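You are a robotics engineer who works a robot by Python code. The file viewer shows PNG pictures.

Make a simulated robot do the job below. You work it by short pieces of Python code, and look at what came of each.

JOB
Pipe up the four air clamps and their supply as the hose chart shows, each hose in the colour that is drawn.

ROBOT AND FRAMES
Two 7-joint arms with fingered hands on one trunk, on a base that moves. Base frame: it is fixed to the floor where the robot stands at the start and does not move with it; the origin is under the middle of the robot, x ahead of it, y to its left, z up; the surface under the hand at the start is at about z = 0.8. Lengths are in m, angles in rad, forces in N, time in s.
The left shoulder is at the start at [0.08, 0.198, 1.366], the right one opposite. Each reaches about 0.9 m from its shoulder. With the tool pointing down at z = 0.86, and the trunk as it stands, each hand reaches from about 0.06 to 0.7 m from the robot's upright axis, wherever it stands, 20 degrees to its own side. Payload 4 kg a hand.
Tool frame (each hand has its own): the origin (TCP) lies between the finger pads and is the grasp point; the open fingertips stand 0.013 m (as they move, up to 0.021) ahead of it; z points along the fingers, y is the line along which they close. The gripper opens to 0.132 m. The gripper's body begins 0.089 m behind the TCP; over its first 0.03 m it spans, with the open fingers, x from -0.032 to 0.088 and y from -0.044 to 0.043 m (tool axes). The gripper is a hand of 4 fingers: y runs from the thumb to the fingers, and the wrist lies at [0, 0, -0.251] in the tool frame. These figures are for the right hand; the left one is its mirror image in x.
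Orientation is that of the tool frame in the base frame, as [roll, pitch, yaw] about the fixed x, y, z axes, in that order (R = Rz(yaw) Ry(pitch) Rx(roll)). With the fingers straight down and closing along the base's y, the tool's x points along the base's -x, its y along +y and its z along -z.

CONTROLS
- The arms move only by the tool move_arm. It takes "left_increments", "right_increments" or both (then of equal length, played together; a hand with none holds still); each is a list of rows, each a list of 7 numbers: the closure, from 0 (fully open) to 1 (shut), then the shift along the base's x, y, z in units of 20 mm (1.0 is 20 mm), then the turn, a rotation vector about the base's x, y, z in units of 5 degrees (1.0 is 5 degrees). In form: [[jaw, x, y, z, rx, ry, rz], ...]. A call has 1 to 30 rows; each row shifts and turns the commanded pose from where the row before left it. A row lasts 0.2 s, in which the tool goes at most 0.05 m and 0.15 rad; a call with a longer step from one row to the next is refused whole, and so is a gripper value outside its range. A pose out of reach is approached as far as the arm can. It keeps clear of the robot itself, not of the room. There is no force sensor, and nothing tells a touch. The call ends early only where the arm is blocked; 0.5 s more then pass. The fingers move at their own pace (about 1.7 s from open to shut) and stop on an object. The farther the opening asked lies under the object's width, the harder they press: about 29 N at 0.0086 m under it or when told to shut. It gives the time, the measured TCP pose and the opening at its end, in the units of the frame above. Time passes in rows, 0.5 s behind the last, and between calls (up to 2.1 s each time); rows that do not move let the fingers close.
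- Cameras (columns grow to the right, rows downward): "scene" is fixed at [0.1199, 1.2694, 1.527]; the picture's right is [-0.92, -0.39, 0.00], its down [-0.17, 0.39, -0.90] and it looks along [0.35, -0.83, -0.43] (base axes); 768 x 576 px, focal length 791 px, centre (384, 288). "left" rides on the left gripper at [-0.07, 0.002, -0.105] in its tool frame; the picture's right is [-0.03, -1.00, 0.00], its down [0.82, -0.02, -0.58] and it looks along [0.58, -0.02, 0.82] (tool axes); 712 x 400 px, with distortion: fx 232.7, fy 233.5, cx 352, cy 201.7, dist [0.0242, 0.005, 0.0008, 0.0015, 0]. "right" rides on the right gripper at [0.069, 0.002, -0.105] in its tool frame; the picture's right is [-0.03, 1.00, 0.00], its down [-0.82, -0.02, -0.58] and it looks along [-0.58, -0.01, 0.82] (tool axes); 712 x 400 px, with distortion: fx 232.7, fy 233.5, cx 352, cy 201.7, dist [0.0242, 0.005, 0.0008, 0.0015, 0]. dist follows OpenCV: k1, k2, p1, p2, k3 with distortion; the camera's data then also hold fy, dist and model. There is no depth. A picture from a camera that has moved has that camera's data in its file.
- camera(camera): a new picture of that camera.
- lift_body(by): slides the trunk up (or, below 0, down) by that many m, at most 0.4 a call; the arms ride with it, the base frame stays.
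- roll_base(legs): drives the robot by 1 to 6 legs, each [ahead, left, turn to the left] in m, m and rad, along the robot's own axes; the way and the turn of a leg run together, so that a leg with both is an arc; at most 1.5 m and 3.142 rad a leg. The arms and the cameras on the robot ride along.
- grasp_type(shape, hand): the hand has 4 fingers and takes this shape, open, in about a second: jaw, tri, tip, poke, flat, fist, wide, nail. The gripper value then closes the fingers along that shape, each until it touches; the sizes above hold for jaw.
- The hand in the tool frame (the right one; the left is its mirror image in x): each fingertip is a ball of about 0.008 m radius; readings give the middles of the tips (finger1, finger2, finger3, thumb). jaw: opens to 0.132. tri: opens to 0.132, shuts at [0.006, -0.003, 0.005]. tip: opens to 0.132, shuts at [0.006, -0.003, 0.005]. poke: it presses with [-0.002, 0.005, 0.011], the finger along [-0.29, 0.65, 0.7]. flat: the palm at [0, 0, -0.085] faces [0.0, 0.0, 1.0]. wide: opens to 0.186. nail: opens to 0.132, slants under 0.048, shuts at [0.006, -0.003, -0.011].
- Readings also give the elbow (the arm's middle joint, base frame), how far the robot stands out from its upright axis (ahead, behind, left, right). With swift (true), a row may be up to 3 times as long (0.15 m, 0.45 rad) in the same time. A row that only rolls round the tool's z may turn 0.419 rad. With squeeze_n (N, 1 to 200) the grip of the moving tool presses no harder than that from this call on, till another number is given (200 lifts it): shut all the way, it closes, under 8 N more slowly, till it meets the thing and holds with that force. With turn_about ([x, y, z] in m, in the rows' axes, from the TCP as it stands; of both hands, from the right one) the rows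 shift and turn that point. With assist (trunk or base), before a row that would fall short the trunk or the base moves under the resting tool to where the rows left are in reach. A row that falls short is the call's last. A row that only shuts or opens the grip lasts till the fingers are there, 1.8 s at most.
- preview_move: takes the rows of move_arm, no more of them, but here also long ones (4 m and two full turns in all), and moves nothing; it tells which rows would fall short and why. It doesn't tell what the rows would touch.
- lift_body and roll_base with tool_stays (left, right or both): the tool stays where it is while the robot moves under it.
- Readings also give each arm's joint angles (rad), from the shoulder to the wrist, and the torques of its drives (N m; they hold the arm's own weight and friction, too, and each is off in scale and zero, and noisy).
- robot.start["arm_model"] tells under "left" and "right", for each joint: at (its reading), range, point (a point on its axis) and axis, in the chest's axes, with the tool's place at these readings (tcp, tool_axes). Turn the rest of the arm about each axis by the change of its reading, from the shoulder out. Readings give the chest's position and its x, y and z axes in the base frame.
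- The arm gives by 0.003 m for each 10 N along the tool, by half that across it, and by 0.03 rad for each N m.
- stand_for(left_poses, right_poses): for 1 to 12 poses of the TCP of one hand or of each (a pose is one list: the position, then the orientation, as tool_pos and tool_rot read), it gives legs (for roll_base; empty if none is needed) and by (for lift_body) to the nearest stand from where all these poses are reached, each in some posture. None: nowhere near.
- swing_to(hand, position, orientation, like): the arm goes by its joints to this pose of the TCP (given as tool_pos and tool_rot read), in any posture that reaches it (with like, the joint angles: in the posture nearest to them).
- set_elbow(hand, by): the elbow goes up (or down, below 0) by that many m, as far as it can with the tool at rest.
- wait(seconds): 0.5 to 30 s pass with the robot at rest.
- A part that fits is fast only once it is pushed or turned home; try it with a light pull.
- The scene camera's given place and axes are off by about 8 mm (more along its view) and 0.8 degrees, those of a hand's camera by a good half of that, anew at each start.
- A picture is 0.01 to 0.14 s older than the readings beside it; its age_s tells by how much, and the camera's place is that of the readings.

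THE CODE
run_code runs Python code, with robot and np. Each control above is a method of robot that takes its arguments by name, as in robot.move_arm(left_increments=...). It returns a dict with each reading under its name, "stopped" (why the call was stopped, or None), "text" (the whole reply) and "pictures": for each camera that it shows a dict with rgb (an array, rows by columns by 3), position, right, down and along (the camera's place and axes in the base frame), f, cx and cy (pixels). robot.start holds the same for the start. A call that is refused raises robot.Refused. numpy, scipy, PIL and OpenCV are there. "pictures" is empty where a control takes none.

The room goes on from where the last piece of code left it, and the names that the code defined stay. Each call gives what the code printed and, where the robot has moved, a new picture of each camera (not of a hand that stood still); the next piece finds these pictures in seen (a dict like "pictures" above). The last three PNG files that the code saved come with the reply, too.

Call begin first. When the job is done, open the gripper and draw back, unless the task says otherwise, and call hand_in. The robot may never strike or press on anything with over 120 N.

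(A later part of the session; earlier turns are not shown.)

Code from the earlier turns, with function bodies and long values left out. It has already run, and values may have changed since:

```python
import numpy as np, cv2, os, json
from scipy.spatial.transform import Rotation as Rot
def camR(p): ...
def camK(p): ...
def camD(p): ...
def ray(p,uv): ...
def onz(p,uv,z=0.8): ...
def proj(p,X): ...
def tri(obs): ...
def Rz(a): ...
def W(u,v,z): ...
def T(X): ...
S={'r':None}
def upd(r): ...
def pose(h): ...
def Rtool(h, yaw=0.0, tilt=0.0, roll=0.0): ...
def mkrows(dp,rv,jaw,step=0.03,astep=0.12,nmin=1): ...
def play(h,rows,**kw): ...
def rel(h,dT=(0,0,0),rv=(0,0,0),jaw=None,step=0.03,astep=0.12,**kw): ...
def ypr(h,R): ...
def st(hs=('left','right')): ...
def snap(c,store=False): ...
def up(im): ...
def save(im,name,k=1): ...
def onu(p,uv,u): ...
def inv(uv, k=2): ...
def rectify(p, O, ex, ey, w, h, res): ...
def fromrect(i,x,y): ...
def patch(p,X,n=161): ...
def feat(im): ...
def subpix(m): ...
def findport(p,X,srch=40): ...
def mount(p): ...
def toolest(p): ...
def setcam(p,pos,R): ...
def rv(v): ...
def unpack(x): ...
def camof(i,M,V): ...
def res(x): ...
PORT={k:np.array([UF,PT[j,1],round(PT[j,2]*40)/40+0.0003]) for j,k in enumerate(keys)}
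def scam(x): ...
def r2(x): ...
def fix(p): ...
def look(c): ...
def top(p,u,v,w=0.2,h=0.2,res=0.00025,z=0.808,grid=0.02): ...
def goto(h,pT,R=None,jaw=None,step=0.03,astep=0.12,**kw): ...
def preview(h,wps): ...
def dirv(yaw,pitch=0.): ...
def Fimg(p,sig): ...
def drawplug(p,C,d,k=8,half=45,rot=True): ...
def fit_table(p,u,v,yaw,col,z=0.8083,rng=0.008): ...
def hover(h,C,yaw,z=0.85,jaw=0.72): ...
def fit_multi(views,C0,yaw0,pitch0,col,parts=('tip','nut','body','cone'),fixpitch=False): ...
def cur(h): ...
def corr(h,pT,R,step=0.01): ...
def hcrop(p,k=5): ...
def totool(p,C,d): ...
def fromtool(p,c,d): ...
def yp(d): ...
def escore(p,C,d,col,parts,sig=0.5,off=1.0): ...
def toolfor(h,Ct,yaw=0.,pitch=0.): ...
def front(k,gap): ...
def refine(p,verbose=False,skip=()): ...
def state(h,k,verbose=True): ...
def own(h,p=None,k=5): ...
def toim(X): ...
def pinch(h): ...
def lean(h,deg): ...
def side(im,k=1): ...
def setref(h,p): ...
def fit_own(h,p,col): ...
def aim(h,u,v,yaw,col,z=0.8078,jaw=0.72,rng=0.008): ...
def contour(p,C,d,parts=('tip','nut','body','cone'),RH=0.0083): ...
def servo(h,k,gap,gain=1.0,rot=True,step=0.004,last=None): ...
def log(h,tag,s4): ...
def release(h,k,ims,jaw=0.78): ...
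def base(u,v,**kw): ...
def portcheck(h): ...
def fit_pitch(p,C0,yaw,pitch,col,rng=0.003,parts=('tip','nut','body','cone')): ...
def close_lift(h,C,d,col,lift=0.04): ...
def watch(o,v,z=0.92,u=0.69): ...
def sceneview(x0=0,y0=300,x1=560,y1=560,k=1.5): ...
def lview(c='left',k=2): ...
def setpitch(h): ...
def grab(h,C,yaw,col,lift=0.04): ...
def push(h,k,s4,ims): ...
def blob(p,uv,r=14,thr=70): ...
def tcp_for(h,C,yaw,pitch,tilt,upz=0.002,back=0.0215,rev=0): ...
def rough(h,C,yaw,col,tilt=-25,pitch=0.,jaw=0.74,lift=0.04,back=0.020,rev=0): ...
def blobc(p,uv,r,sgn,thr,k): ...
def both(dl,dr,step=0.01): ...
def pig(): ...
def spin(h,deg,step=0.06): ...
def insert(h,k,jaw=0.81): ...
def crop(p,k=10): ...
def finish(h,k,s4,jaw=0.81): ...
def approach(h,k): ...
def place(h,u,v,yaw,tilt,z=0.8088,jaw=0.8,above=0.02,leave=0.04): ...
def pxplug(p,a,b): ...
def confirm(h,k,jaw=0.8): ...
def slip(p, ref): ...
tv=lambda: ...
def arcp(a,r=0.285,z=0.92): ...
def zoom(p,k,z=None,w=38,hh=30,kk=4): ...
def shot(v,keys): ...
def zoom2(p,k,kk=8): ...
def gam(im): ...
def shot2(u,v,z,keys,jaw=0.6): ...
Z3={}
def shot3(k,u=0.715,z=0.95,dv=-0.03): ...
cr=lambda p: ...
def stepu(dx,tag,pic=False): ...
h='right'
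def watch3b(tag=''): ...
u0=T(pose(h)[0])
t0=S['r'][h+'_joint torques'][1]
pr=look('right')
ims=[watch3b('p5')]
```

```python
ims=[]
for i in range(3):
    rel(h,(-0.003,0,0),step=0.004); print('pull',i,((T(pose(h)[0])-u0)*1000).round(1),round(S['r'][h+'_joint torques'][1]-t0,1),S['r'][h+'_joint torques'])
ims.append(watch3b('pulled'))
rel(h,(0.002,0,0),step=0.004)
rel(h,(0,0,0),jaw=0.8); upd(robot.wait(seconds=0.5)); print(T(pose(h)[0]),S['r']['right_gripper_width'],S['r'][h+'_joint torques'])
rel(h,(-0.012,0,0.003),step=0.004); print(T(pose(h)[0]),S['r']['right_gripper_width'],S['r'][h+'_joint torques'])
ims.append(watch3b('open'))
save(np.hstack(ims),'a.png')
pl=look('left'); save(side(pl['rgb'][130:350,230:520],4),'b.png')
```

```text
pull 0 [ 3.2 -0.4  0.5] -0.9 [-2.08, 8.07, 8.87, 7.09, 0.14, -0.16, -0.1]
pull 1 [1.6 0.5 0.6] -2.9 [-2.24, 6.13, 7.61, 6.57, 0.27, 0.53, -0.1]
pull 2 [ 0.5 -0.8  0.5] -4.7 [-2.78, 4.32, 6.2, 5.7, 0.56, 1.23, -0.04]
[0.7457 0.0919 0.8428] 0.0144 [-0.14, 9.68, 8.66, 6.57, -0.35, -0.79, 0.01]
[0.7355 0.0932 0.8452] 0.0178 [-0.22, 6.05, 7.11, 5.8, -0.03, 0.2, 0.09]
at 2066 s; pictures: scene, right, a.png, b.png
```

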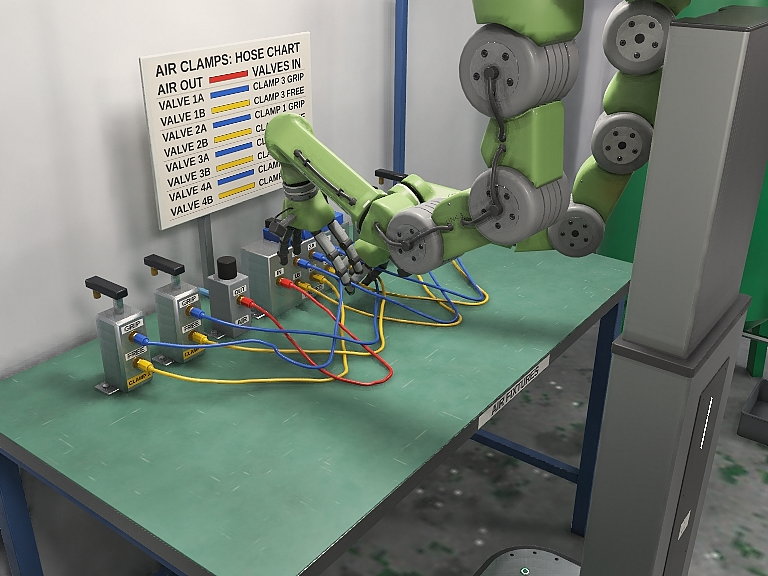

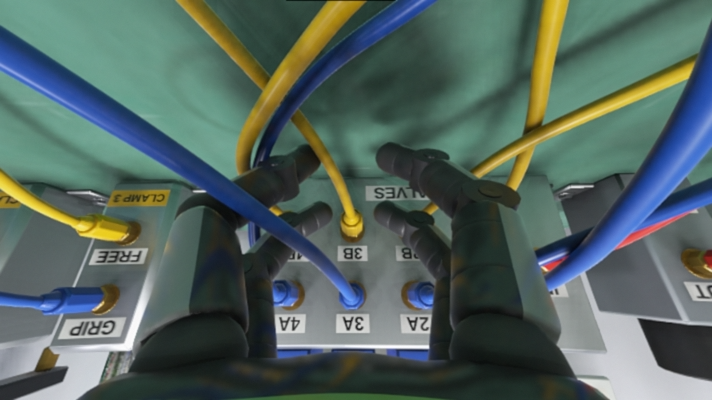

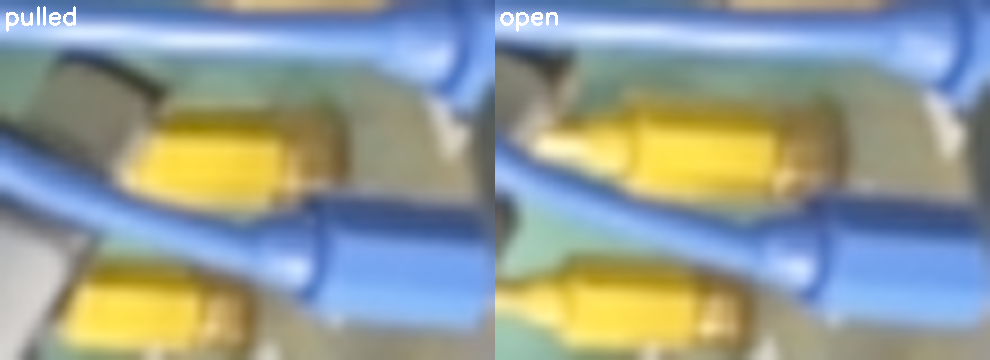

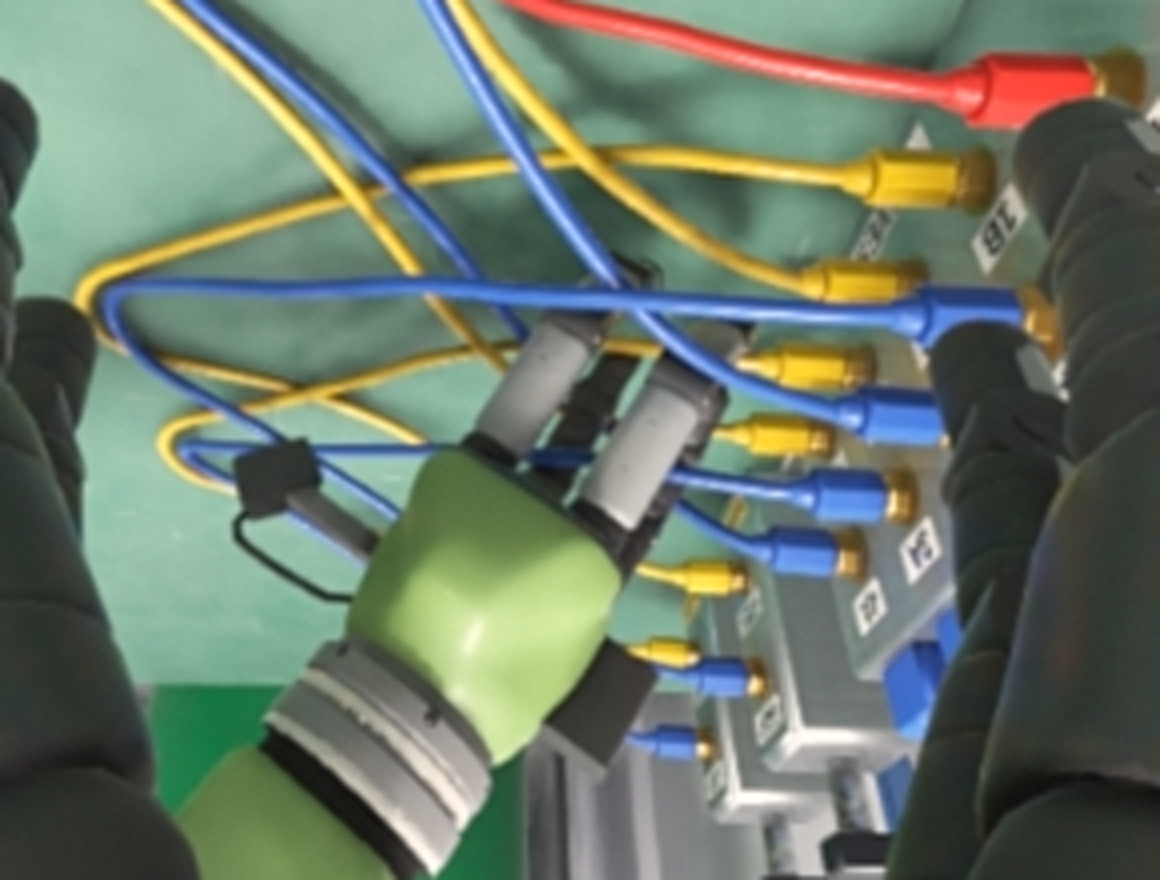

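```python
ims=[]
rel(h,(0,0,0),jaw=0.76)
for i in range(2):
    rel(h,(-0.006,0,0.02),step=0.004); print(T(pose(h)[0]),S['r']['right_gripper_width'],S['r'][h+'_joint torques'])
    ims.append(look('right')['rgb'])
save(np.vstack(ims),'a.png')
pl=look('left'); save(side(pl['rgb'][130:350,230:520],4),'b.png')
```

```text
[0.7299 0.0922 0.8643] 0.0323 [-0.35, 8.94, 8.98, 6.74, -0.4, -0.62, -0.05]
[0.7231 0.0921 0.8855] 0.0309 [-0.7, 8.1, 8.93, 6.72, -0.32, -0.49, -0.04]
at 2070 s; pictures: scene, right, a.png, b.png
```

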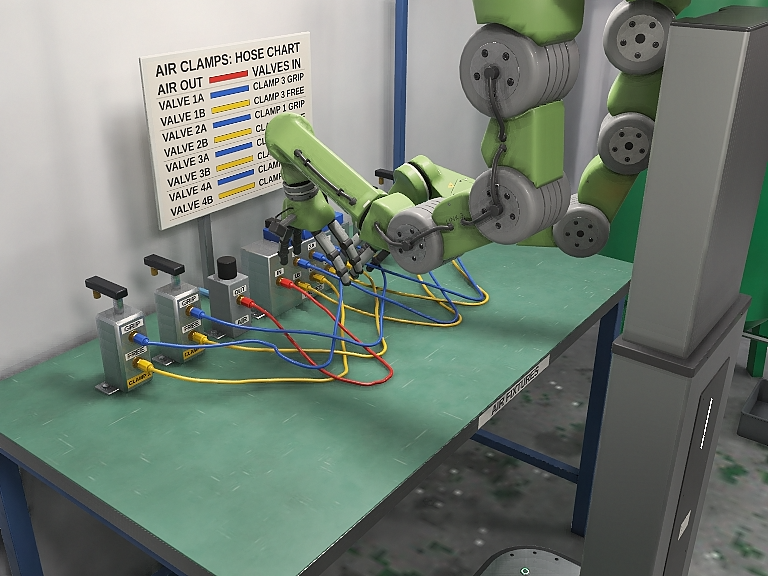

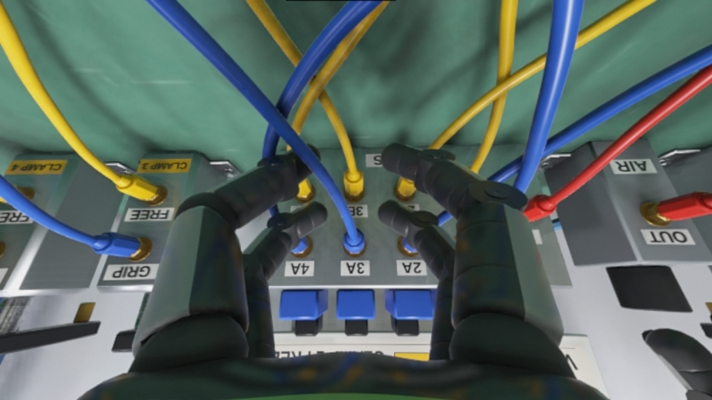

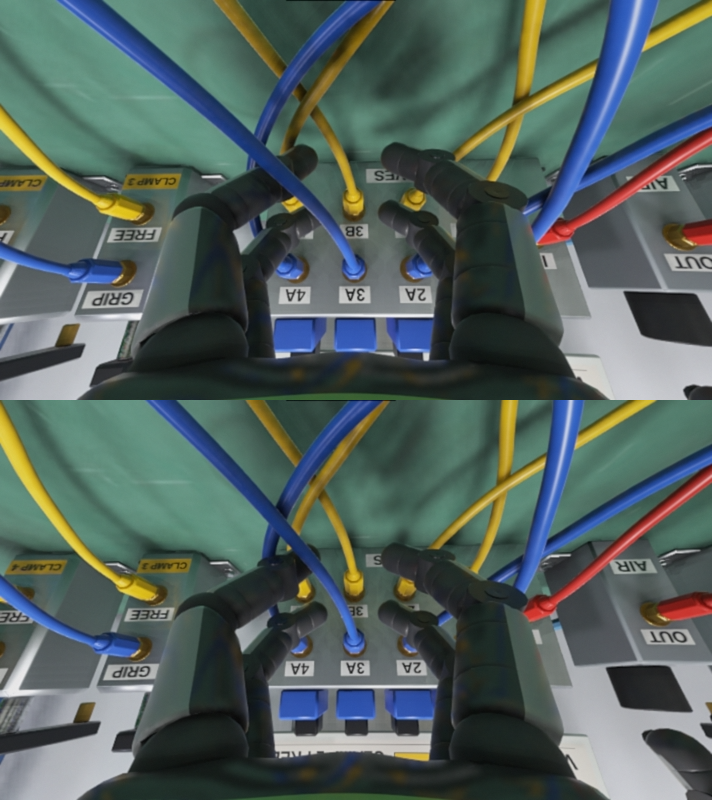

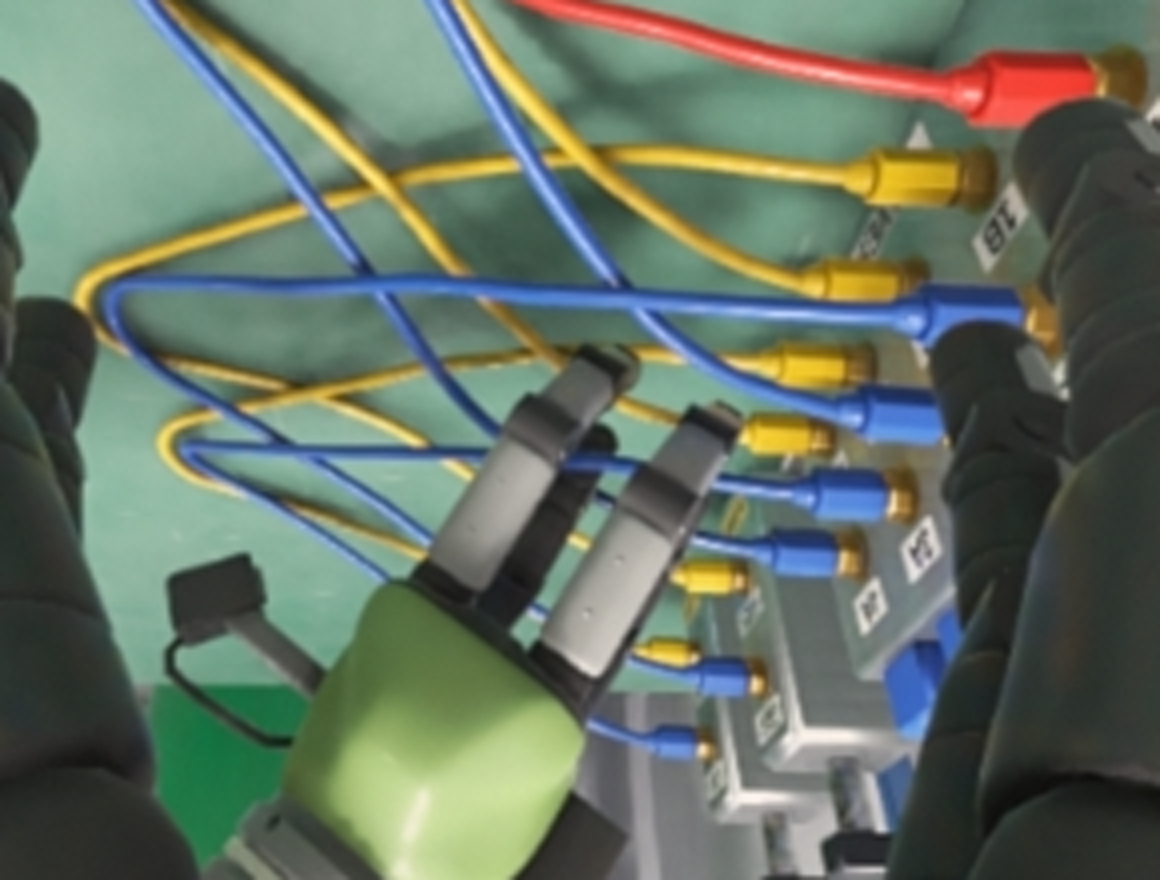

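```python
ims=[]
for i in range(3):
    rel(h,(-0.004,-0.002,0.02),step=0.005); print(T(pose(h)[0]),S['r']['right_gripper_width'],S['r'][h+'_joint torques'])
    ims.append(look('right')['rgb'])
save(np.vstack(ims),'a.png')
pl=look('left'); save(side(pl['rgb'][130:400,200:520],3),'b.png')
```

```text
[0.7181 0.0893 0.9047] 0.0313 [-1.13, 8.3, 9.12, 6.6, -0.31, -0.5, -0.02]
[0.713  0.0878 0.9239] 0.0311 [-1.09, 7.29, 9.2, 6.94, -0.31, -0.49, -0.02]
[0.708  0.0856 0.9451] 0.0311 [-1.1, 7.79, 9.22, 6.41, -0.3, -0.5, 0.0]
at 2074 s; pictures: scene, right, a.png, b.png
```

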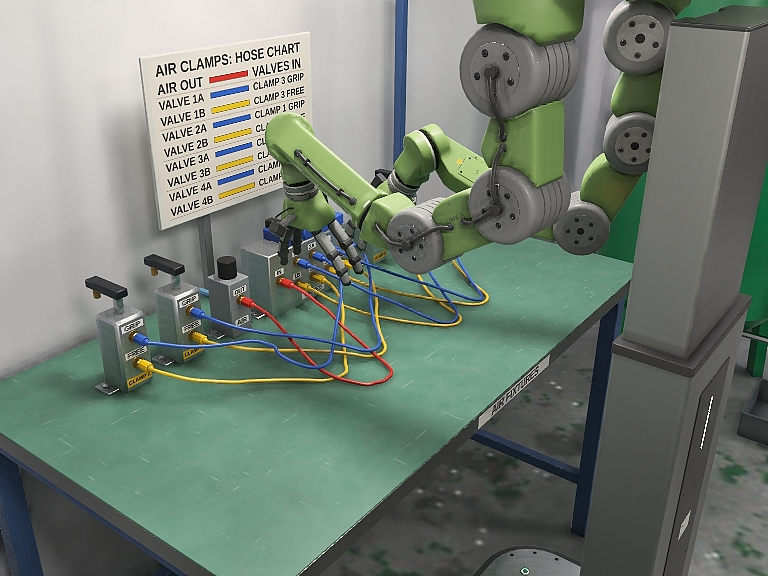

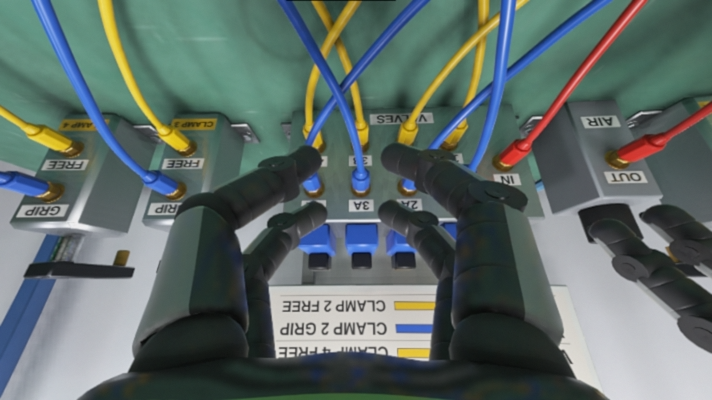

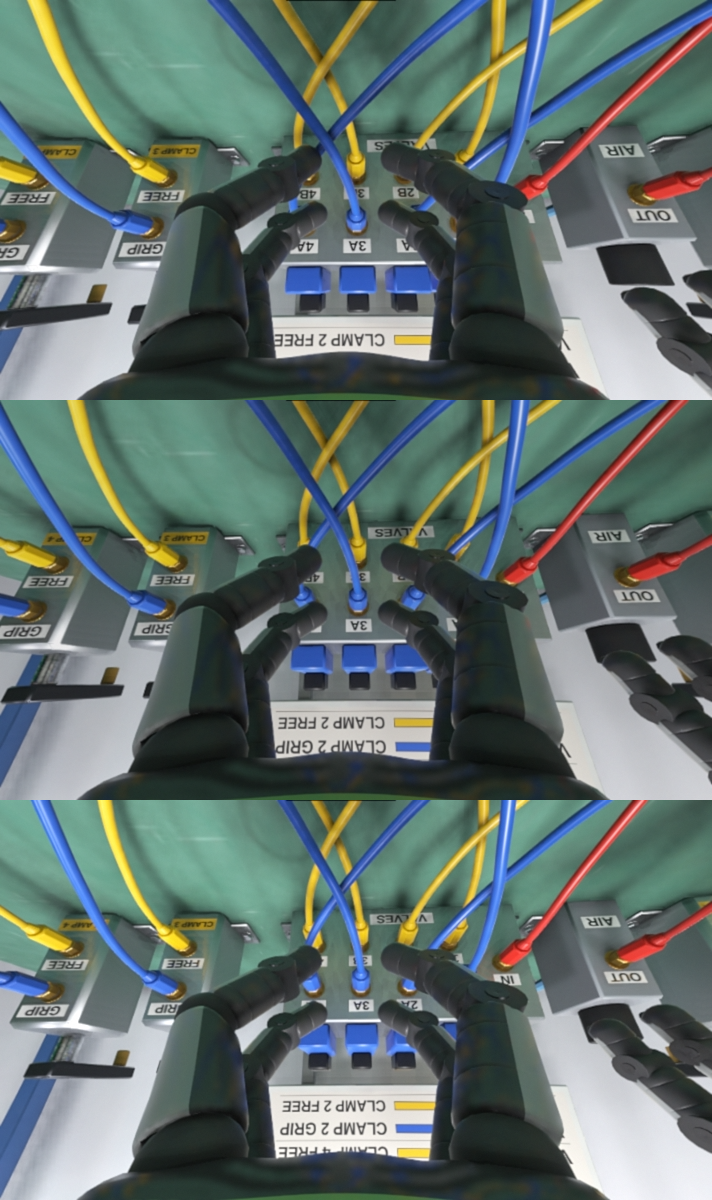

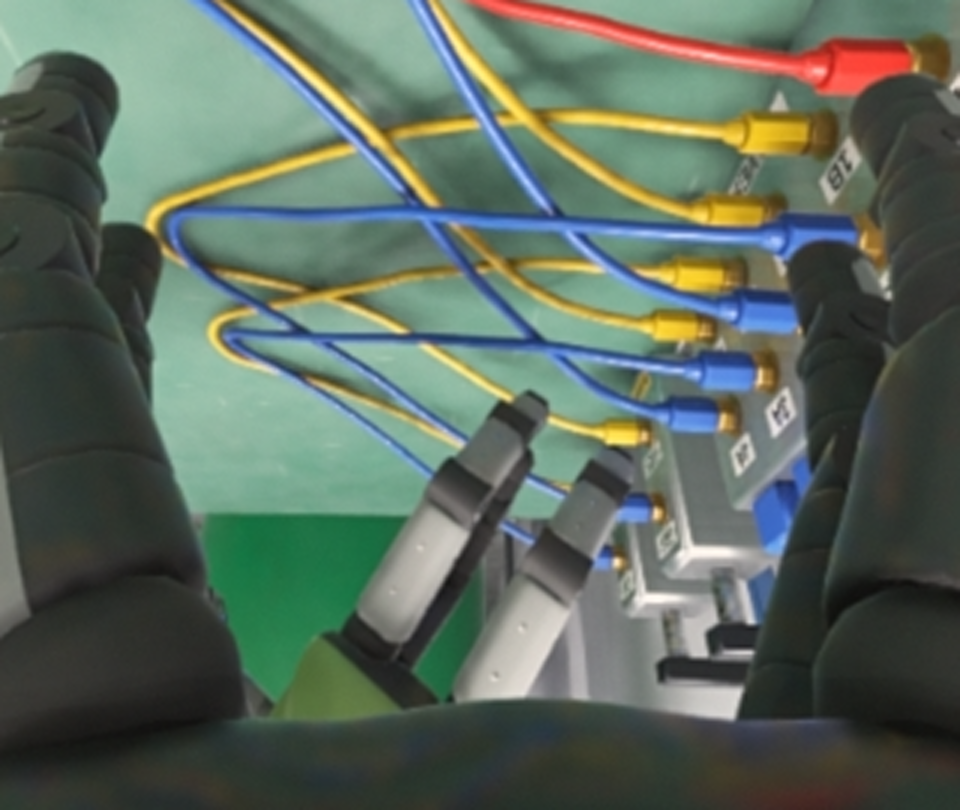

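```python
goto('right',(0.66,0.06,0.99),Rtool('right',0,25),step=0.02)
goto('right',(0.58,-0.28,1.0),Rtool('right',0,25),step=0.03)
st()
old={k:Z3[k].copy() for k in Z3}
print(list(old))
for k in ('1B','2B','3B','4B'):
    shot3(k)
save(np.vstack([np.hstack([Z3['1B'],Z3['2B']]),np.hstack([Z3['3B'],Z3['4B']])]),'a.png')
if '3B' in old: save(np.hstack([old['3B'],Z3['3B']]),'b.png')
```

```text
left T [0.6694 0.2667 0.9602] yaw,tilt,roll [-90.2  14.8  -0.1] w 0.1321 q [-0.061, -0.096, 0.908, 1.182, 2.388, 2.566, -0.853]
right T [ 0.5796 -0.2806  1.0038] yaw,tilt,roll [ 0.  25.  -0.2] w 0.0314 q [0.808, -0.187, 0.66, 1.77, 2.513, 2.471, -0.049]
base [0.1615 0.1666] -0.7 chest z 1.368 t 2078.6
['C3F', '4B', '3B', '2B', '1B']
at 2089 s; pictures: scene, right, left, a.png, b.png
```

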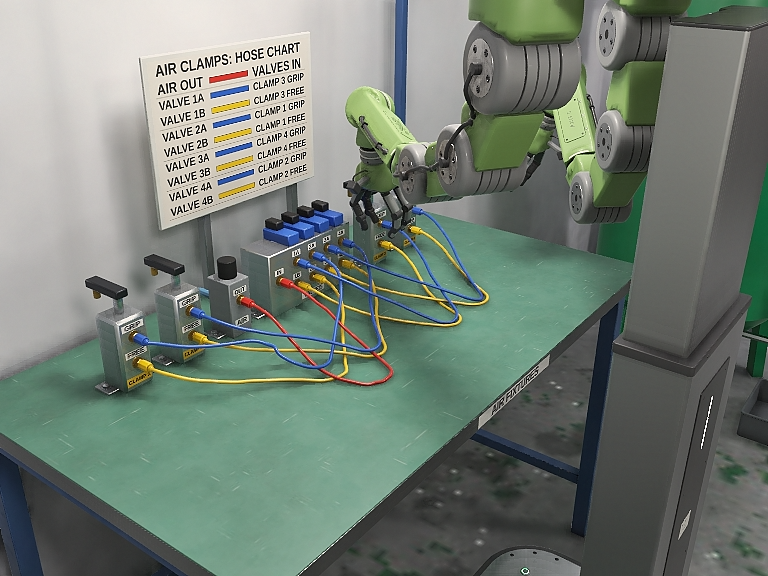

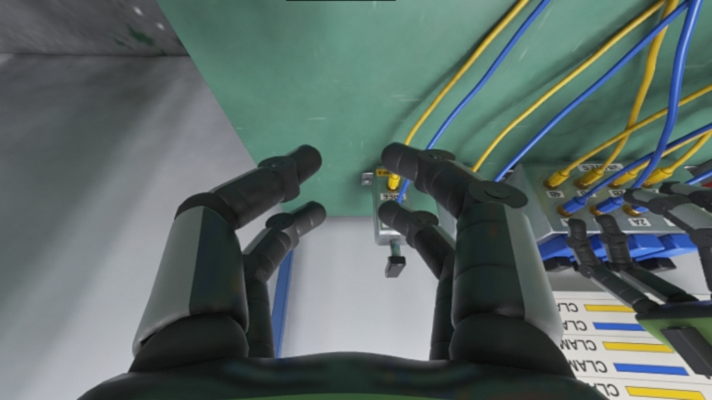

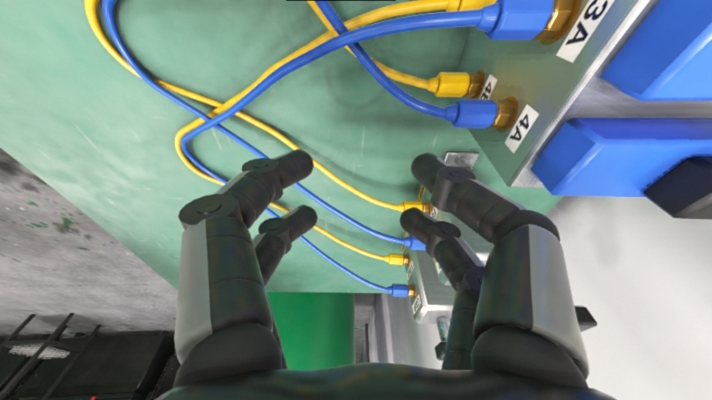

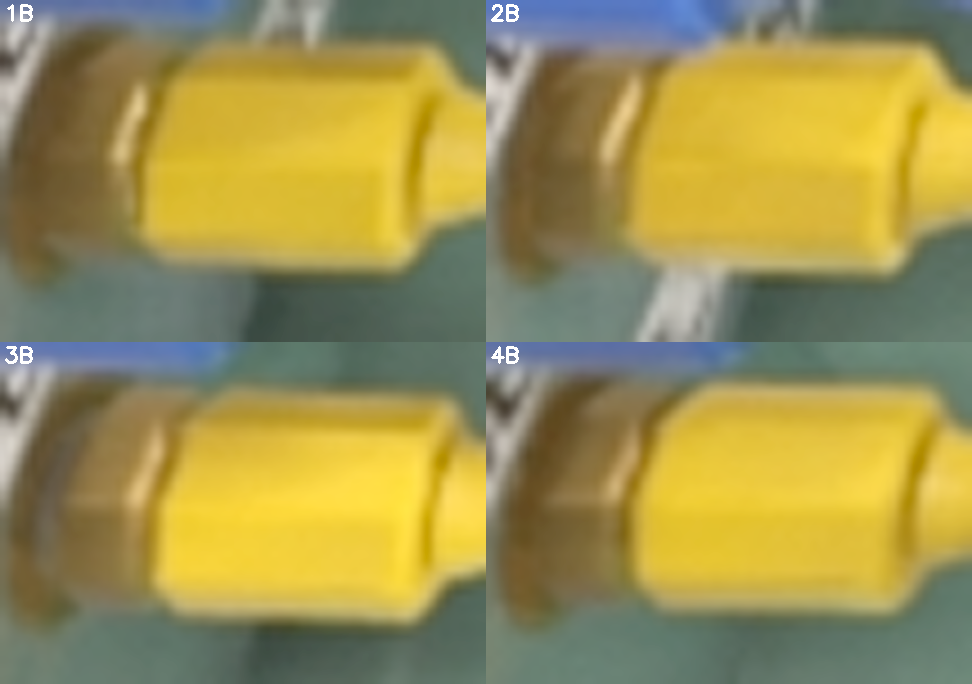

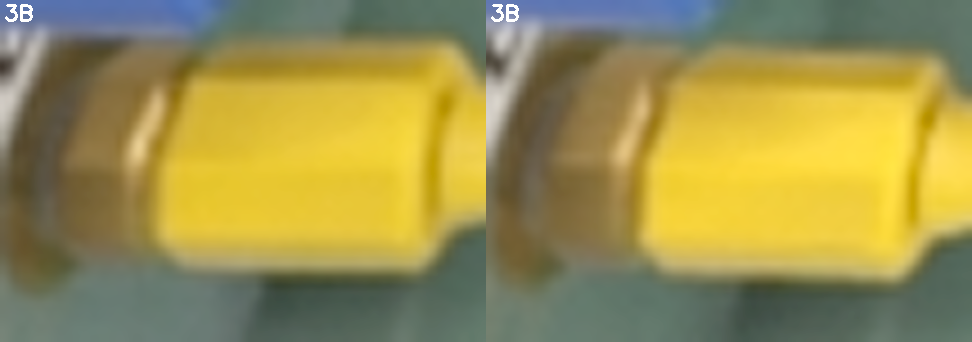

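```python
AM=robot.start['arm_model']
def fk(h,q,chest=None,cax=None):
    m=AM[h]; P=[np.array(x) for x in m['point']]; A=[np.array(x)/np.linalg.norm(x) for x in m['axis']]
    tcp=np.array(m['tcp']); Rt=np.array(m['tool_axes']).T
    for i in range(7):
        Ri=Rot.from_rotvec(A[i]*(q[i]-m['at'][i])).as_matrix()
        for j in range(i+1,7): P[j]=P[i]+Ri@(P[j]-P[i]); A[j]=Ri@A[j]
        tcp=P[i]+Ri@(tcp-P[i]); Rt=Ri@Rt
    c=np.array(S['r']['chest position'] if chest is None else chest); X=np.array(S['r']['chest axes'] if cax is None else cax).T
    return [c+X@p for p in P],[X@a for a in A],c+X@tcp,X@Rt
def fest(h,q,dtau,off):
    P,A,tcp,Rt=fk(h,q); c=tcp+Rt@np.array(off)
    J=np.array([np.cross(A[i],c-P[i]) for i in range(7)])
    w=1/np.array([0.9,0.9,0.6,0.5,0.2,0.2,0.15])
    F=np.linalg.lstsq(J*w[:,None],np.array(dtau)*w,rcond=None)[0]
    return T(F), np.array(dtau)-J@F, np.array([T(j) for j in J])
print(fk('right',S['r']['right_joint angles'])[2],S['r']['right_tool_pos'])
q=[-0.34, 0.082, 0.091, 1.543, 2.553, 1.342, 1.555]
print(T(fk('right',q)[2]))
b0=np.array([-0.25,7.6,7.9,6.2,-0.15,-0.2,0.03])
for n,t in [('shut',[-0.44, 8.99, 8.22, 6.09, 0.0, -0.66, 0.11]),('p0',[-0.78, 12.05, 10.18, 7.16, -0.13, -1.43, 0.08]),('p2',[0.29, 14.17, 12.13, 8.22, -0.52, -2.41, 0.03]),('p3',[1.04, 15.97, 12.86, 8.41, -0.72, -2.88, -0.01]),('p4',[0.83, 17.68, 14.23, 9.43, -0.88, -3.47, -0.04]),('p5',[0.2, 19.47, 15.99, 10.04, -1.03, -3.89, -0.11]),('p7',[2.04, 23.43, 18.22, 11.46, -1.4, -5.35, -0.06]),('un3',[-1.48, 10.81, 10.53, 7.73, -0.19, -1.11, -0.1]),('pull0',[-2.08, 8.07, 8.87, 7.09, 0.14, -0.16, -0.1]),('pull1',[-2.24, 6.13, 7.61, 6.57, 0.27, 0.53, -0.1]),('pull2',[-2.78, 4.32, 6.2, 5.7, 0.56, 1.23, -0.04])]:
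    F,res,J=fest('right',q,np.array(t)-b0,(-0.018,0,0.005)); print(n,F.round(1),res.round(1))
print(J.round(3))
```

```text
[ 0.4878 -0.4173  1.0034] [0.4889, -0.4193, 1.0037]
[0.751  0.0909 0.844 ]
shut [ 4.5  1.4 -2.3] [ 0.   0.2 -0.1  0.   0.   0.   0.1]
p0 [ 8.6  2.5 -1.5] [-0.3  0.6 -0.1 -0.1 -0.   0.1  0.1]
p2 [13.8  2.1 -1.2] [-0.   0.1  0.  -0.  -0.   0.   0. ]
p3 [17.8  2.  -2.3] [ 0.2  0.5  0.  -0.1  0.   0.1 -0. ]
p4 [20.   2.4 -1.1] [-0.1  0.4 -0.  -0.1 -0.   0.1 -0. ]
p5 [21.9  3.   0.2] [-0.6  0.6  0.4 -0.4 -0.1  0.1 -0.1]
p7 [31.   3.2 -0.9] [ 0.2  0.6  0.1 -0.1 -0.   0.1 -0. ]
un3 [3.8 1.9 1.9] [-0.7  0.   0.2 -0.2 -0.1  0.  -0.1]
pull0 [-2.7  1.7  3. ] [-0.6 -0.1  0.1 -0.1 -0.1  0.  -0.1]
pull1 [-7.3  1.1  3.7] [-0.5 -0.1  0.1 -0.1 -0.1  0.  -0.1]
pull2 [-10.8   1.3   3.2] [-0.5  0.1  0.1 -0.1 -0.1  0.  -0. ]
[[ 0.122 -0.527 -0.001]
 [ 0.491  0.165  0.538]
 [ 0.332  0.112  0.525]
 [ 0.181  0.061  0.46 ]
 [-0.063  0.21  -0.052]
 [-0.173 -0.005 -0.14 ]
 [-0.    -0.018  0.   ]]
at 2089 s; pictures: none, as the robot has not moved
```

```python
h='right'
goto('left',(0.70,0.10,0.975),Rtool('left',-90,15),jaw=0.0,step=0.02)
k='C3G'; G,R=tcp_for(h,PORT[k]-[0.002,0,0],0,0,25,upz=0.0); print(G)
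goto(h,G+[-0.02,0,0.07],R,jaw=0.72,step=0.02)
goto('left',(0.70,0.07,0.955),Rtool('left',-90,15),step=0.02)
st()
```

```text
[ 0.7637 -0.0948  0.8972]
left T [0.6993 0.0686 0.9517] yaw,tilt,roll [-90.1  15.   -0.3] w 0.1311 q [-0.457, 0.33, 0.541, 1.038, 2.583, 2.234, -0.264]
right T [ 0.7434 -0.0958  0.9656] yaw,tilt,roll [-0.1 25.  -0.1] w 0.0366 q [0.147, 0.056, 0.422, 1.641, 2.505, 2.075, 0.728]
base [0.1616 0.1667] -0.7 chest z 1.3682 t 2094.5
at 2094 s; pictures: scene, right, left
```

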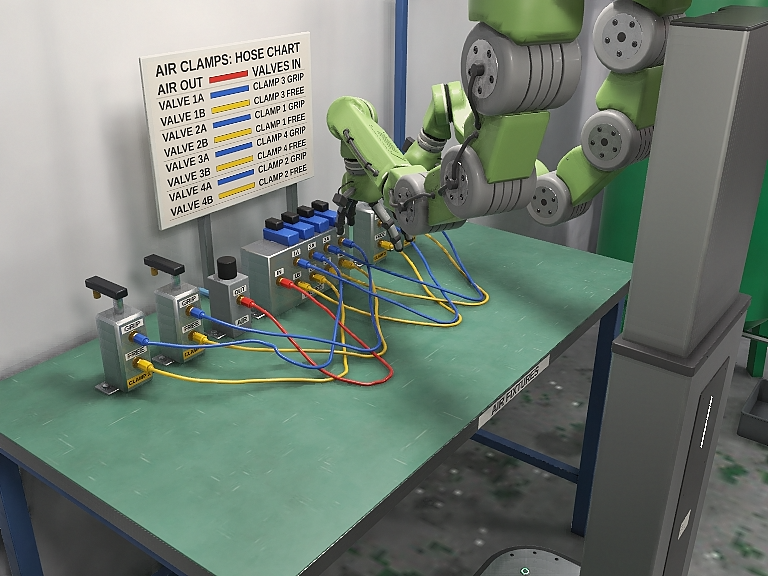

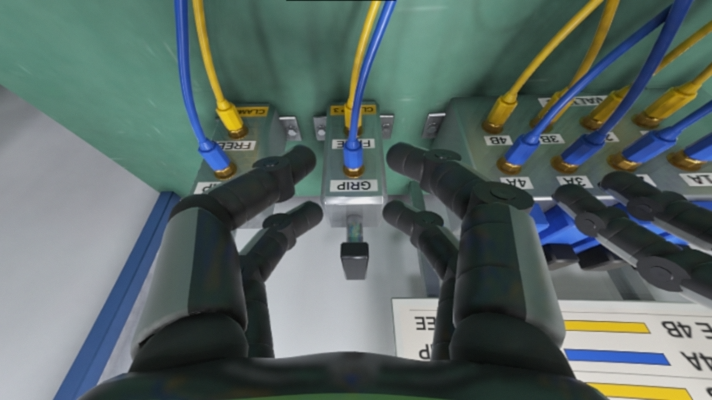

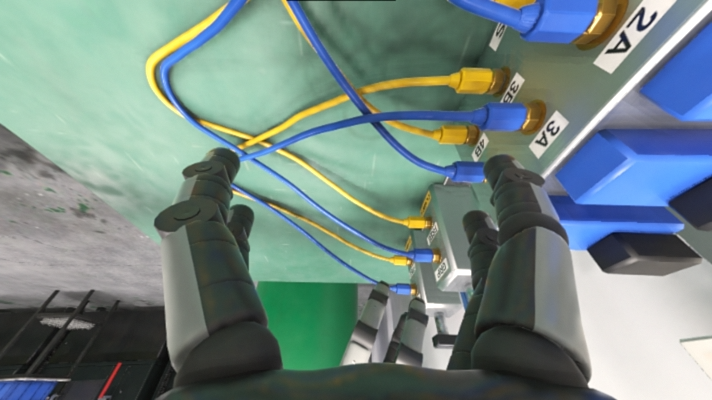

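```python
corr(h,G+[-0.004,0,0.025],R,0.008); q,Rc,p=corr(h,G,R,0.005); q,Rc,p=corr(h,G,R,0.003); print(q,G,S['r']['right_joint torques'])
def wv(k,tag='',w=24,hh=12,kk=10):
    p=look('left'); im=gam(zoom(p,k,w=w,hh=hh,kk=kk)).copy(); cv2.putText(im,tag,(80,20),0,0.7,(255,255,255),2); return im
ims=[wv(k,'open')]
tb=np.array(S['r']['right_joint torques'])
rel(h,jaw=0.86); rel(h,jaw=1.0); upd(robot.wait(seconds=0.5)); print(T(pose(h)[0]),S['r']['right_gripper_width'],S['r']['right_joint torques'])
def force(tag=''):
    F,res,J=fest(h,S['r'][h+'_joint angles'],np.array(S['r'][h+'_joint torques'])-tb,pinch(h)); print(tag,'F',F.round(1),'tcp',(T(pose(h)[0])*1000).round(1),'ypr',ypr(h,pose(h)[1]).round(1)); return F
force('shut'); ims.append(wv(k,'shut')); save(np.hstack(ims),'a.png')
pr=look('right'); save(side(gam(pr['rgb'][170:300,290:420]),6),'b.png')
```

```text
[ 0.7637 -0.0944  0.8971] [ 0.7637 -0.0948  0.8972] [-0.52, 11.27, 10.14, 6.59, 0.07, -0.36, -0.02]
[ 0.7641 -0.0949  0.8966] 0.0031 [-0.7, 11.01, 10.72, 7.37, 0.01, -0.13, -0.03]
shut F [-3.3  0.1  2.9] tcp [764.1 -94.9 896.6] ypr [ 0.  24.9 -0. ]
at 2102 s; pictures: scene, right, a.png, b.png
```

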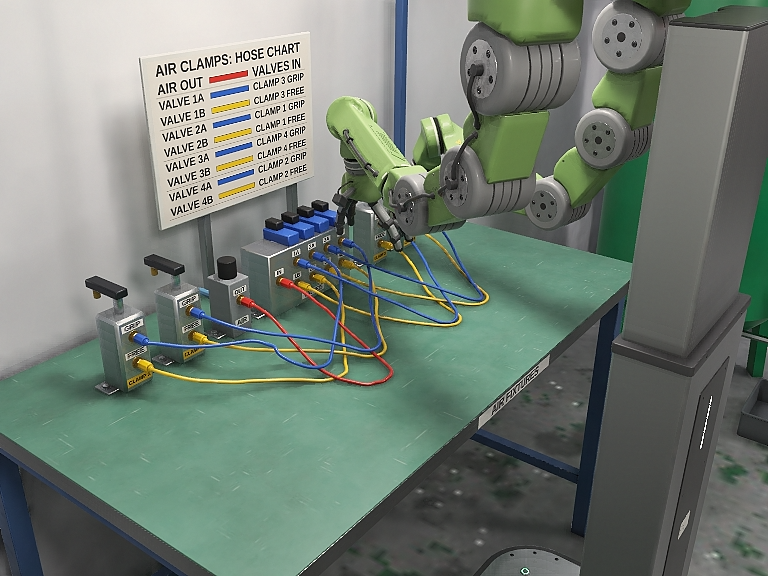

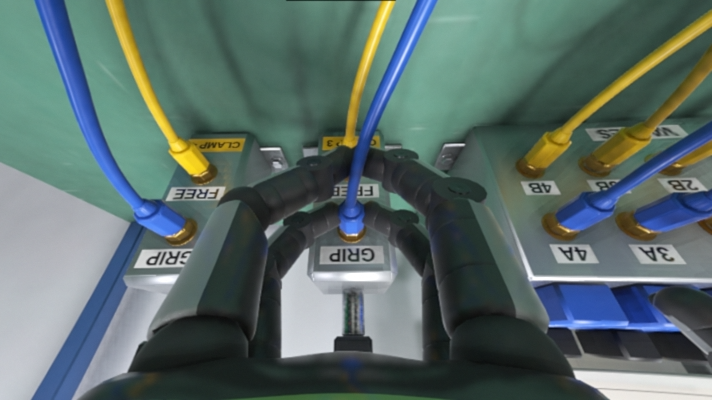

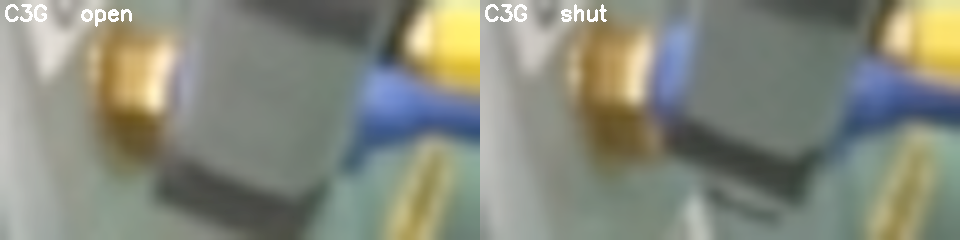

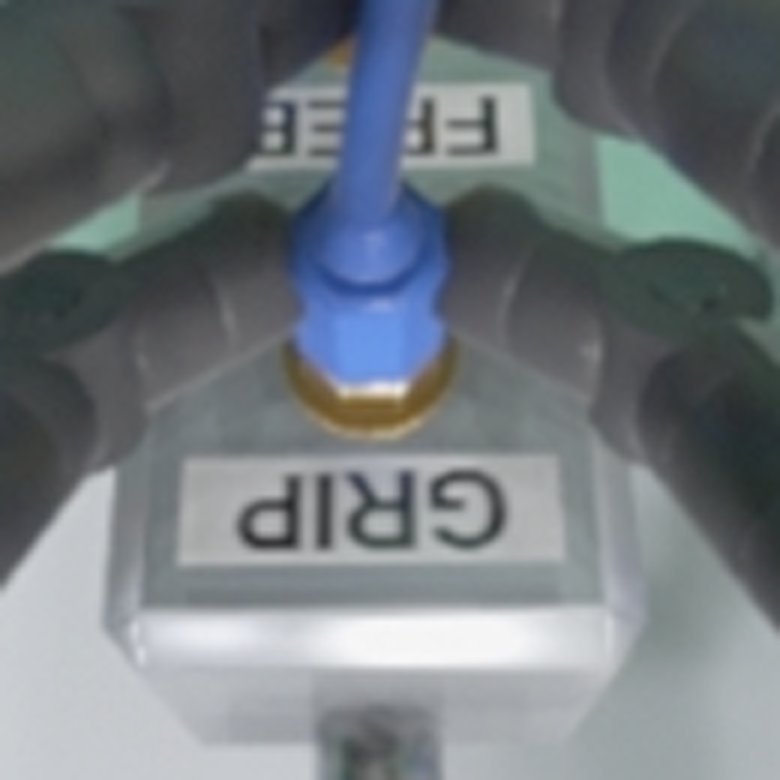

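```python
ims=[wv(k,'0',w=20,hh=10)]; own_=[side(gam(look('right')['rgb'][195:270,325:380]),4)]; moved=0
for i in range(5):
    rel(h,(-0.0017,0,0),step=0.002); moved+=0.0017; F=force(f'pull{i}'); ims.append(wv(k,'%.0f N'%F[0],w=20,hh=10)); own_.append(side(gam(look('right')['rgb'][195:270,325:380]),4))
    if F[0]<-17: break
save(np.vstack(ims),'a.png'); save(np.hstack(own_),'b.png')
```

```text
pull0 F [-6.1 -0.6  3.7] tcp [763.9 -94.9 896.7] ypr [ 0.  24.9 -0. ]
pull1 F [-9.2 -0.6  3.4] tcp [764.2 -95.3 897.3] ypr [ 0.1 24.9 -0. ]
pull2 F [-12.5  -0.7   4.4] tcp [763.9 -95.4 897.5] ypr [ 0.2 25.1 -0. ]
pull3 F [-14.3  -0.6   4.8] tcp [763.4 -95.4 898. ] ypr [ 0.2 25.1 -0. ]
pull4 F [-13.   -0.5   3.7] tcp [761.1 -94.4 899.8] ypr [ 0.2 25.1 -0. ]
at 2104 s; pictures: scene, right, a.png, b.png
```

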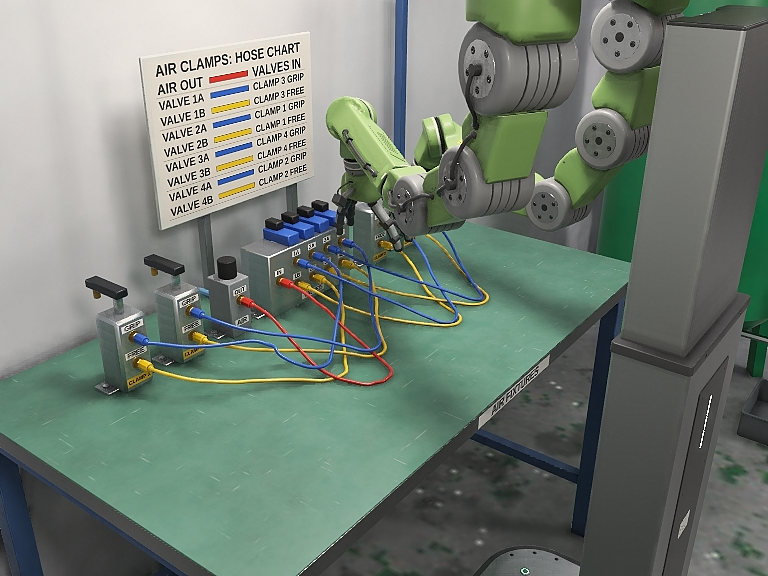

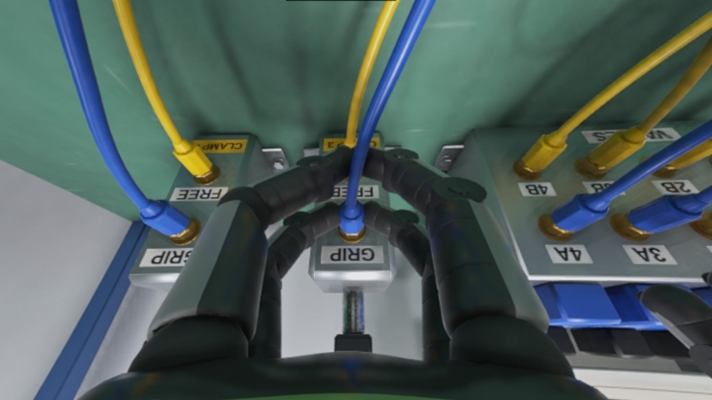

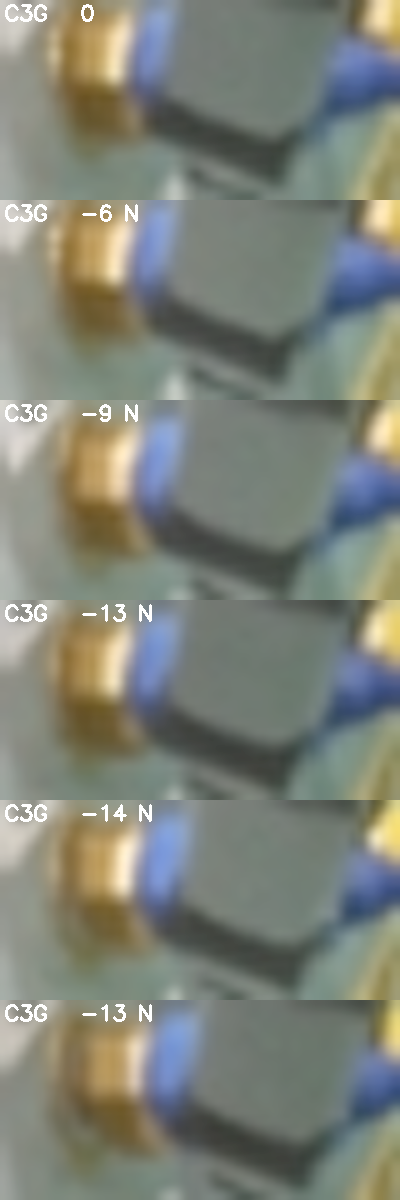

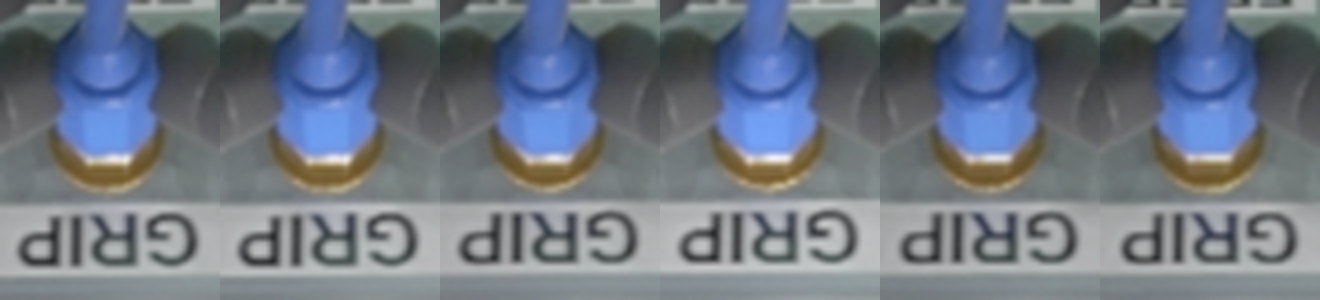

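```python
ims=[wv(k,'0',w=20,hh=10)]; own_=[side(gam(look('right')['rgb'][195:270,325:380]),4)]
for i in range(4):
    rel(h,(-0.0015,0,-0.0003),step=0.002); moved+=0.0015; F=force(f'pull{i+5}'); ims.append(wv(k,'%.0f N'%F[0],w=20,hh=10)); own_.append(side(gam(look('right')['rgb'][195:270,325:380]),4))
    if F[0]<-19 or T(pose(h)[0])[0]<0.7575: break
save(np.vstack(ims),'a.png'); save(np.hstack(own_),'b.png')
```

```text
pull5 F [-14.1  -0.7   4.8] tcp [759.8 -95.2 898.2] ypr [ 0.3 24.9 -0.1]
pull6 F [-0.8 -0.8  2.1] tcp [753.2 -94.7 896.2] ypr [ 0.1 24.8  0.1]
at 2105 s; pictures: scene, right, a.png, b.png
```

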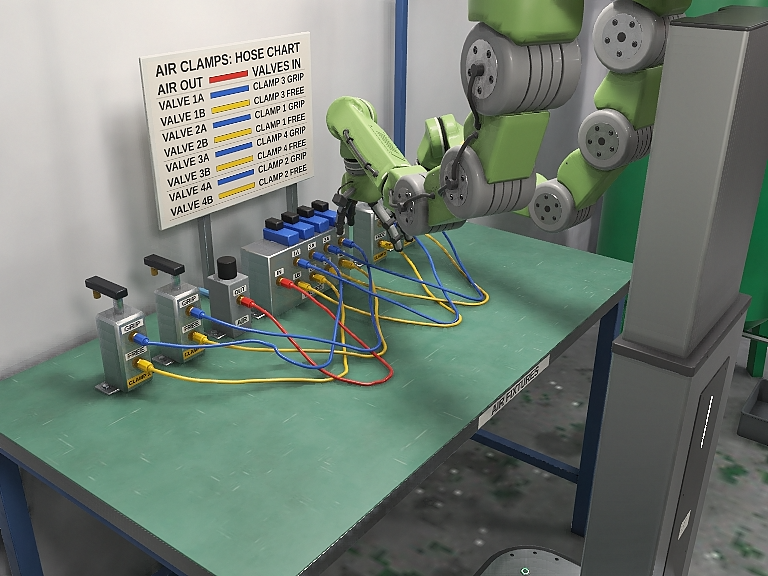

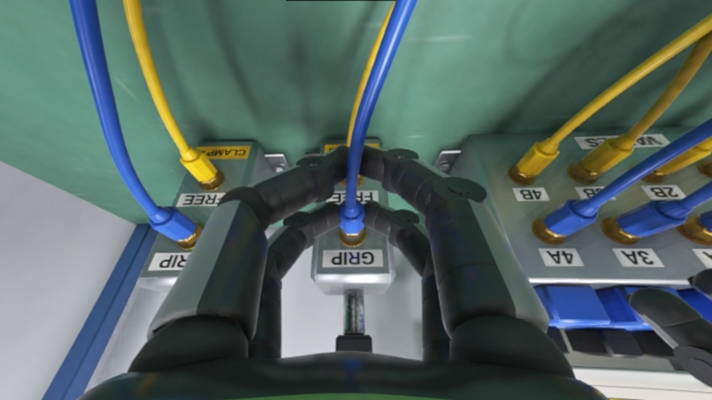

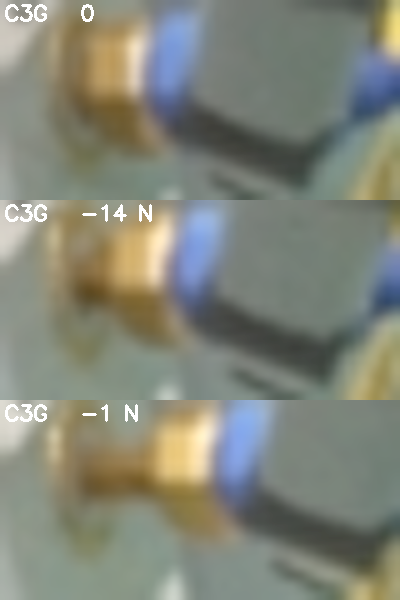

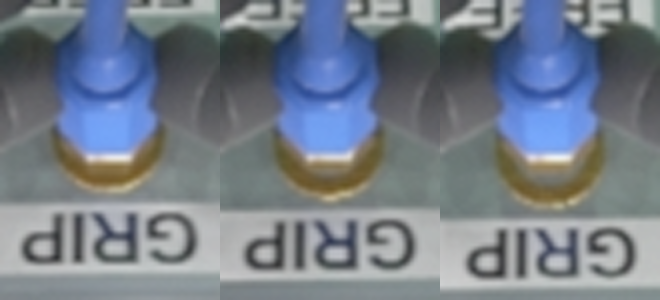

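```python
ims=[]; own_=[]
for i in range(16):
    rel(h,(0.002,0,0),step=0.002); F=force(f'push{i}'); ims.append(wv(k,'%.0f N'%F[0],w=20,hh=8,kk=8)); own_.append(side(gam(look('right')['rgb'][195:270,325:380]),3))
    if F[0]>28: break
while len(ims)%2: ims.append(ims[-1]*0)
n=len(ims)//2
save(np.hstack([np.vstack(ims[:n]),np.vstack(ims[n:])]),'a.png'); save(np.hstack(own_[::2]),'b.png')
```

```text
push0 F [ 0.3 -0.6  1.7] tcp [753.2 -94.5 896.5] ypr [ 0.1 25.1  0. ]
push1 F [ 2.3 -0.6  1.8] tcp [755.3 -95.7 898.3] ypr [ 0.  25.1  0.1]
push2 F [ 5.3 -1.2  0.9] tcp [755.4 -95.8 898.3] ypr [ 0.  25.1  0.1]
push3 F [ 3.7 -1.1  1.8] tcp [757.2 -95.8 898.6] ypr [ 0.2 24.9  0.1]
push4 F [ 5.7 -1.   1.8] tcp [758.8 -95.  897.6] ypr [ 0.1 24.9  0.1]
push5 F [ 9.7 -1.3  1.8] tcp [760.2 -94.6 897.8] ypr [ 0.1 24.8  0.1]
push6 F [13.  -0.6  1.2] tcp [759.2 -94.8 897.6] ypr [-0.  24.8  0.2]
push7 F [12.6 -0.9  1.3] tcp [762.7 -95.1 896.7] ypr [-0.  24.8  0.2]
push8 F [12.8 -1.2  0.7] tcp [764.9 -95.1 897.6] ypr [-0.  24.8  0.2]
push9 F [15.8 -0.4  1.3] tcp [765.2 -95.  897.3] ypr [-0.1 24.8  0.1]
push10 F [20.4 -0.   0.5] tcp [764.5 -95.3 896.4] ypr [-0.1 24.8  0.2]
push11 F [24.4  0.6  0.5] tcp [764.8 -95.2 896.3] ypr [-0.1 24.8  0.2]
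push12 F [29.  -0.4  0.4] tcp [766.3 -94.7 896.7] ypr [-0.1 24.6  0.2]
at 2111 s; pictures: scene, right, left, a.png, b.png
```

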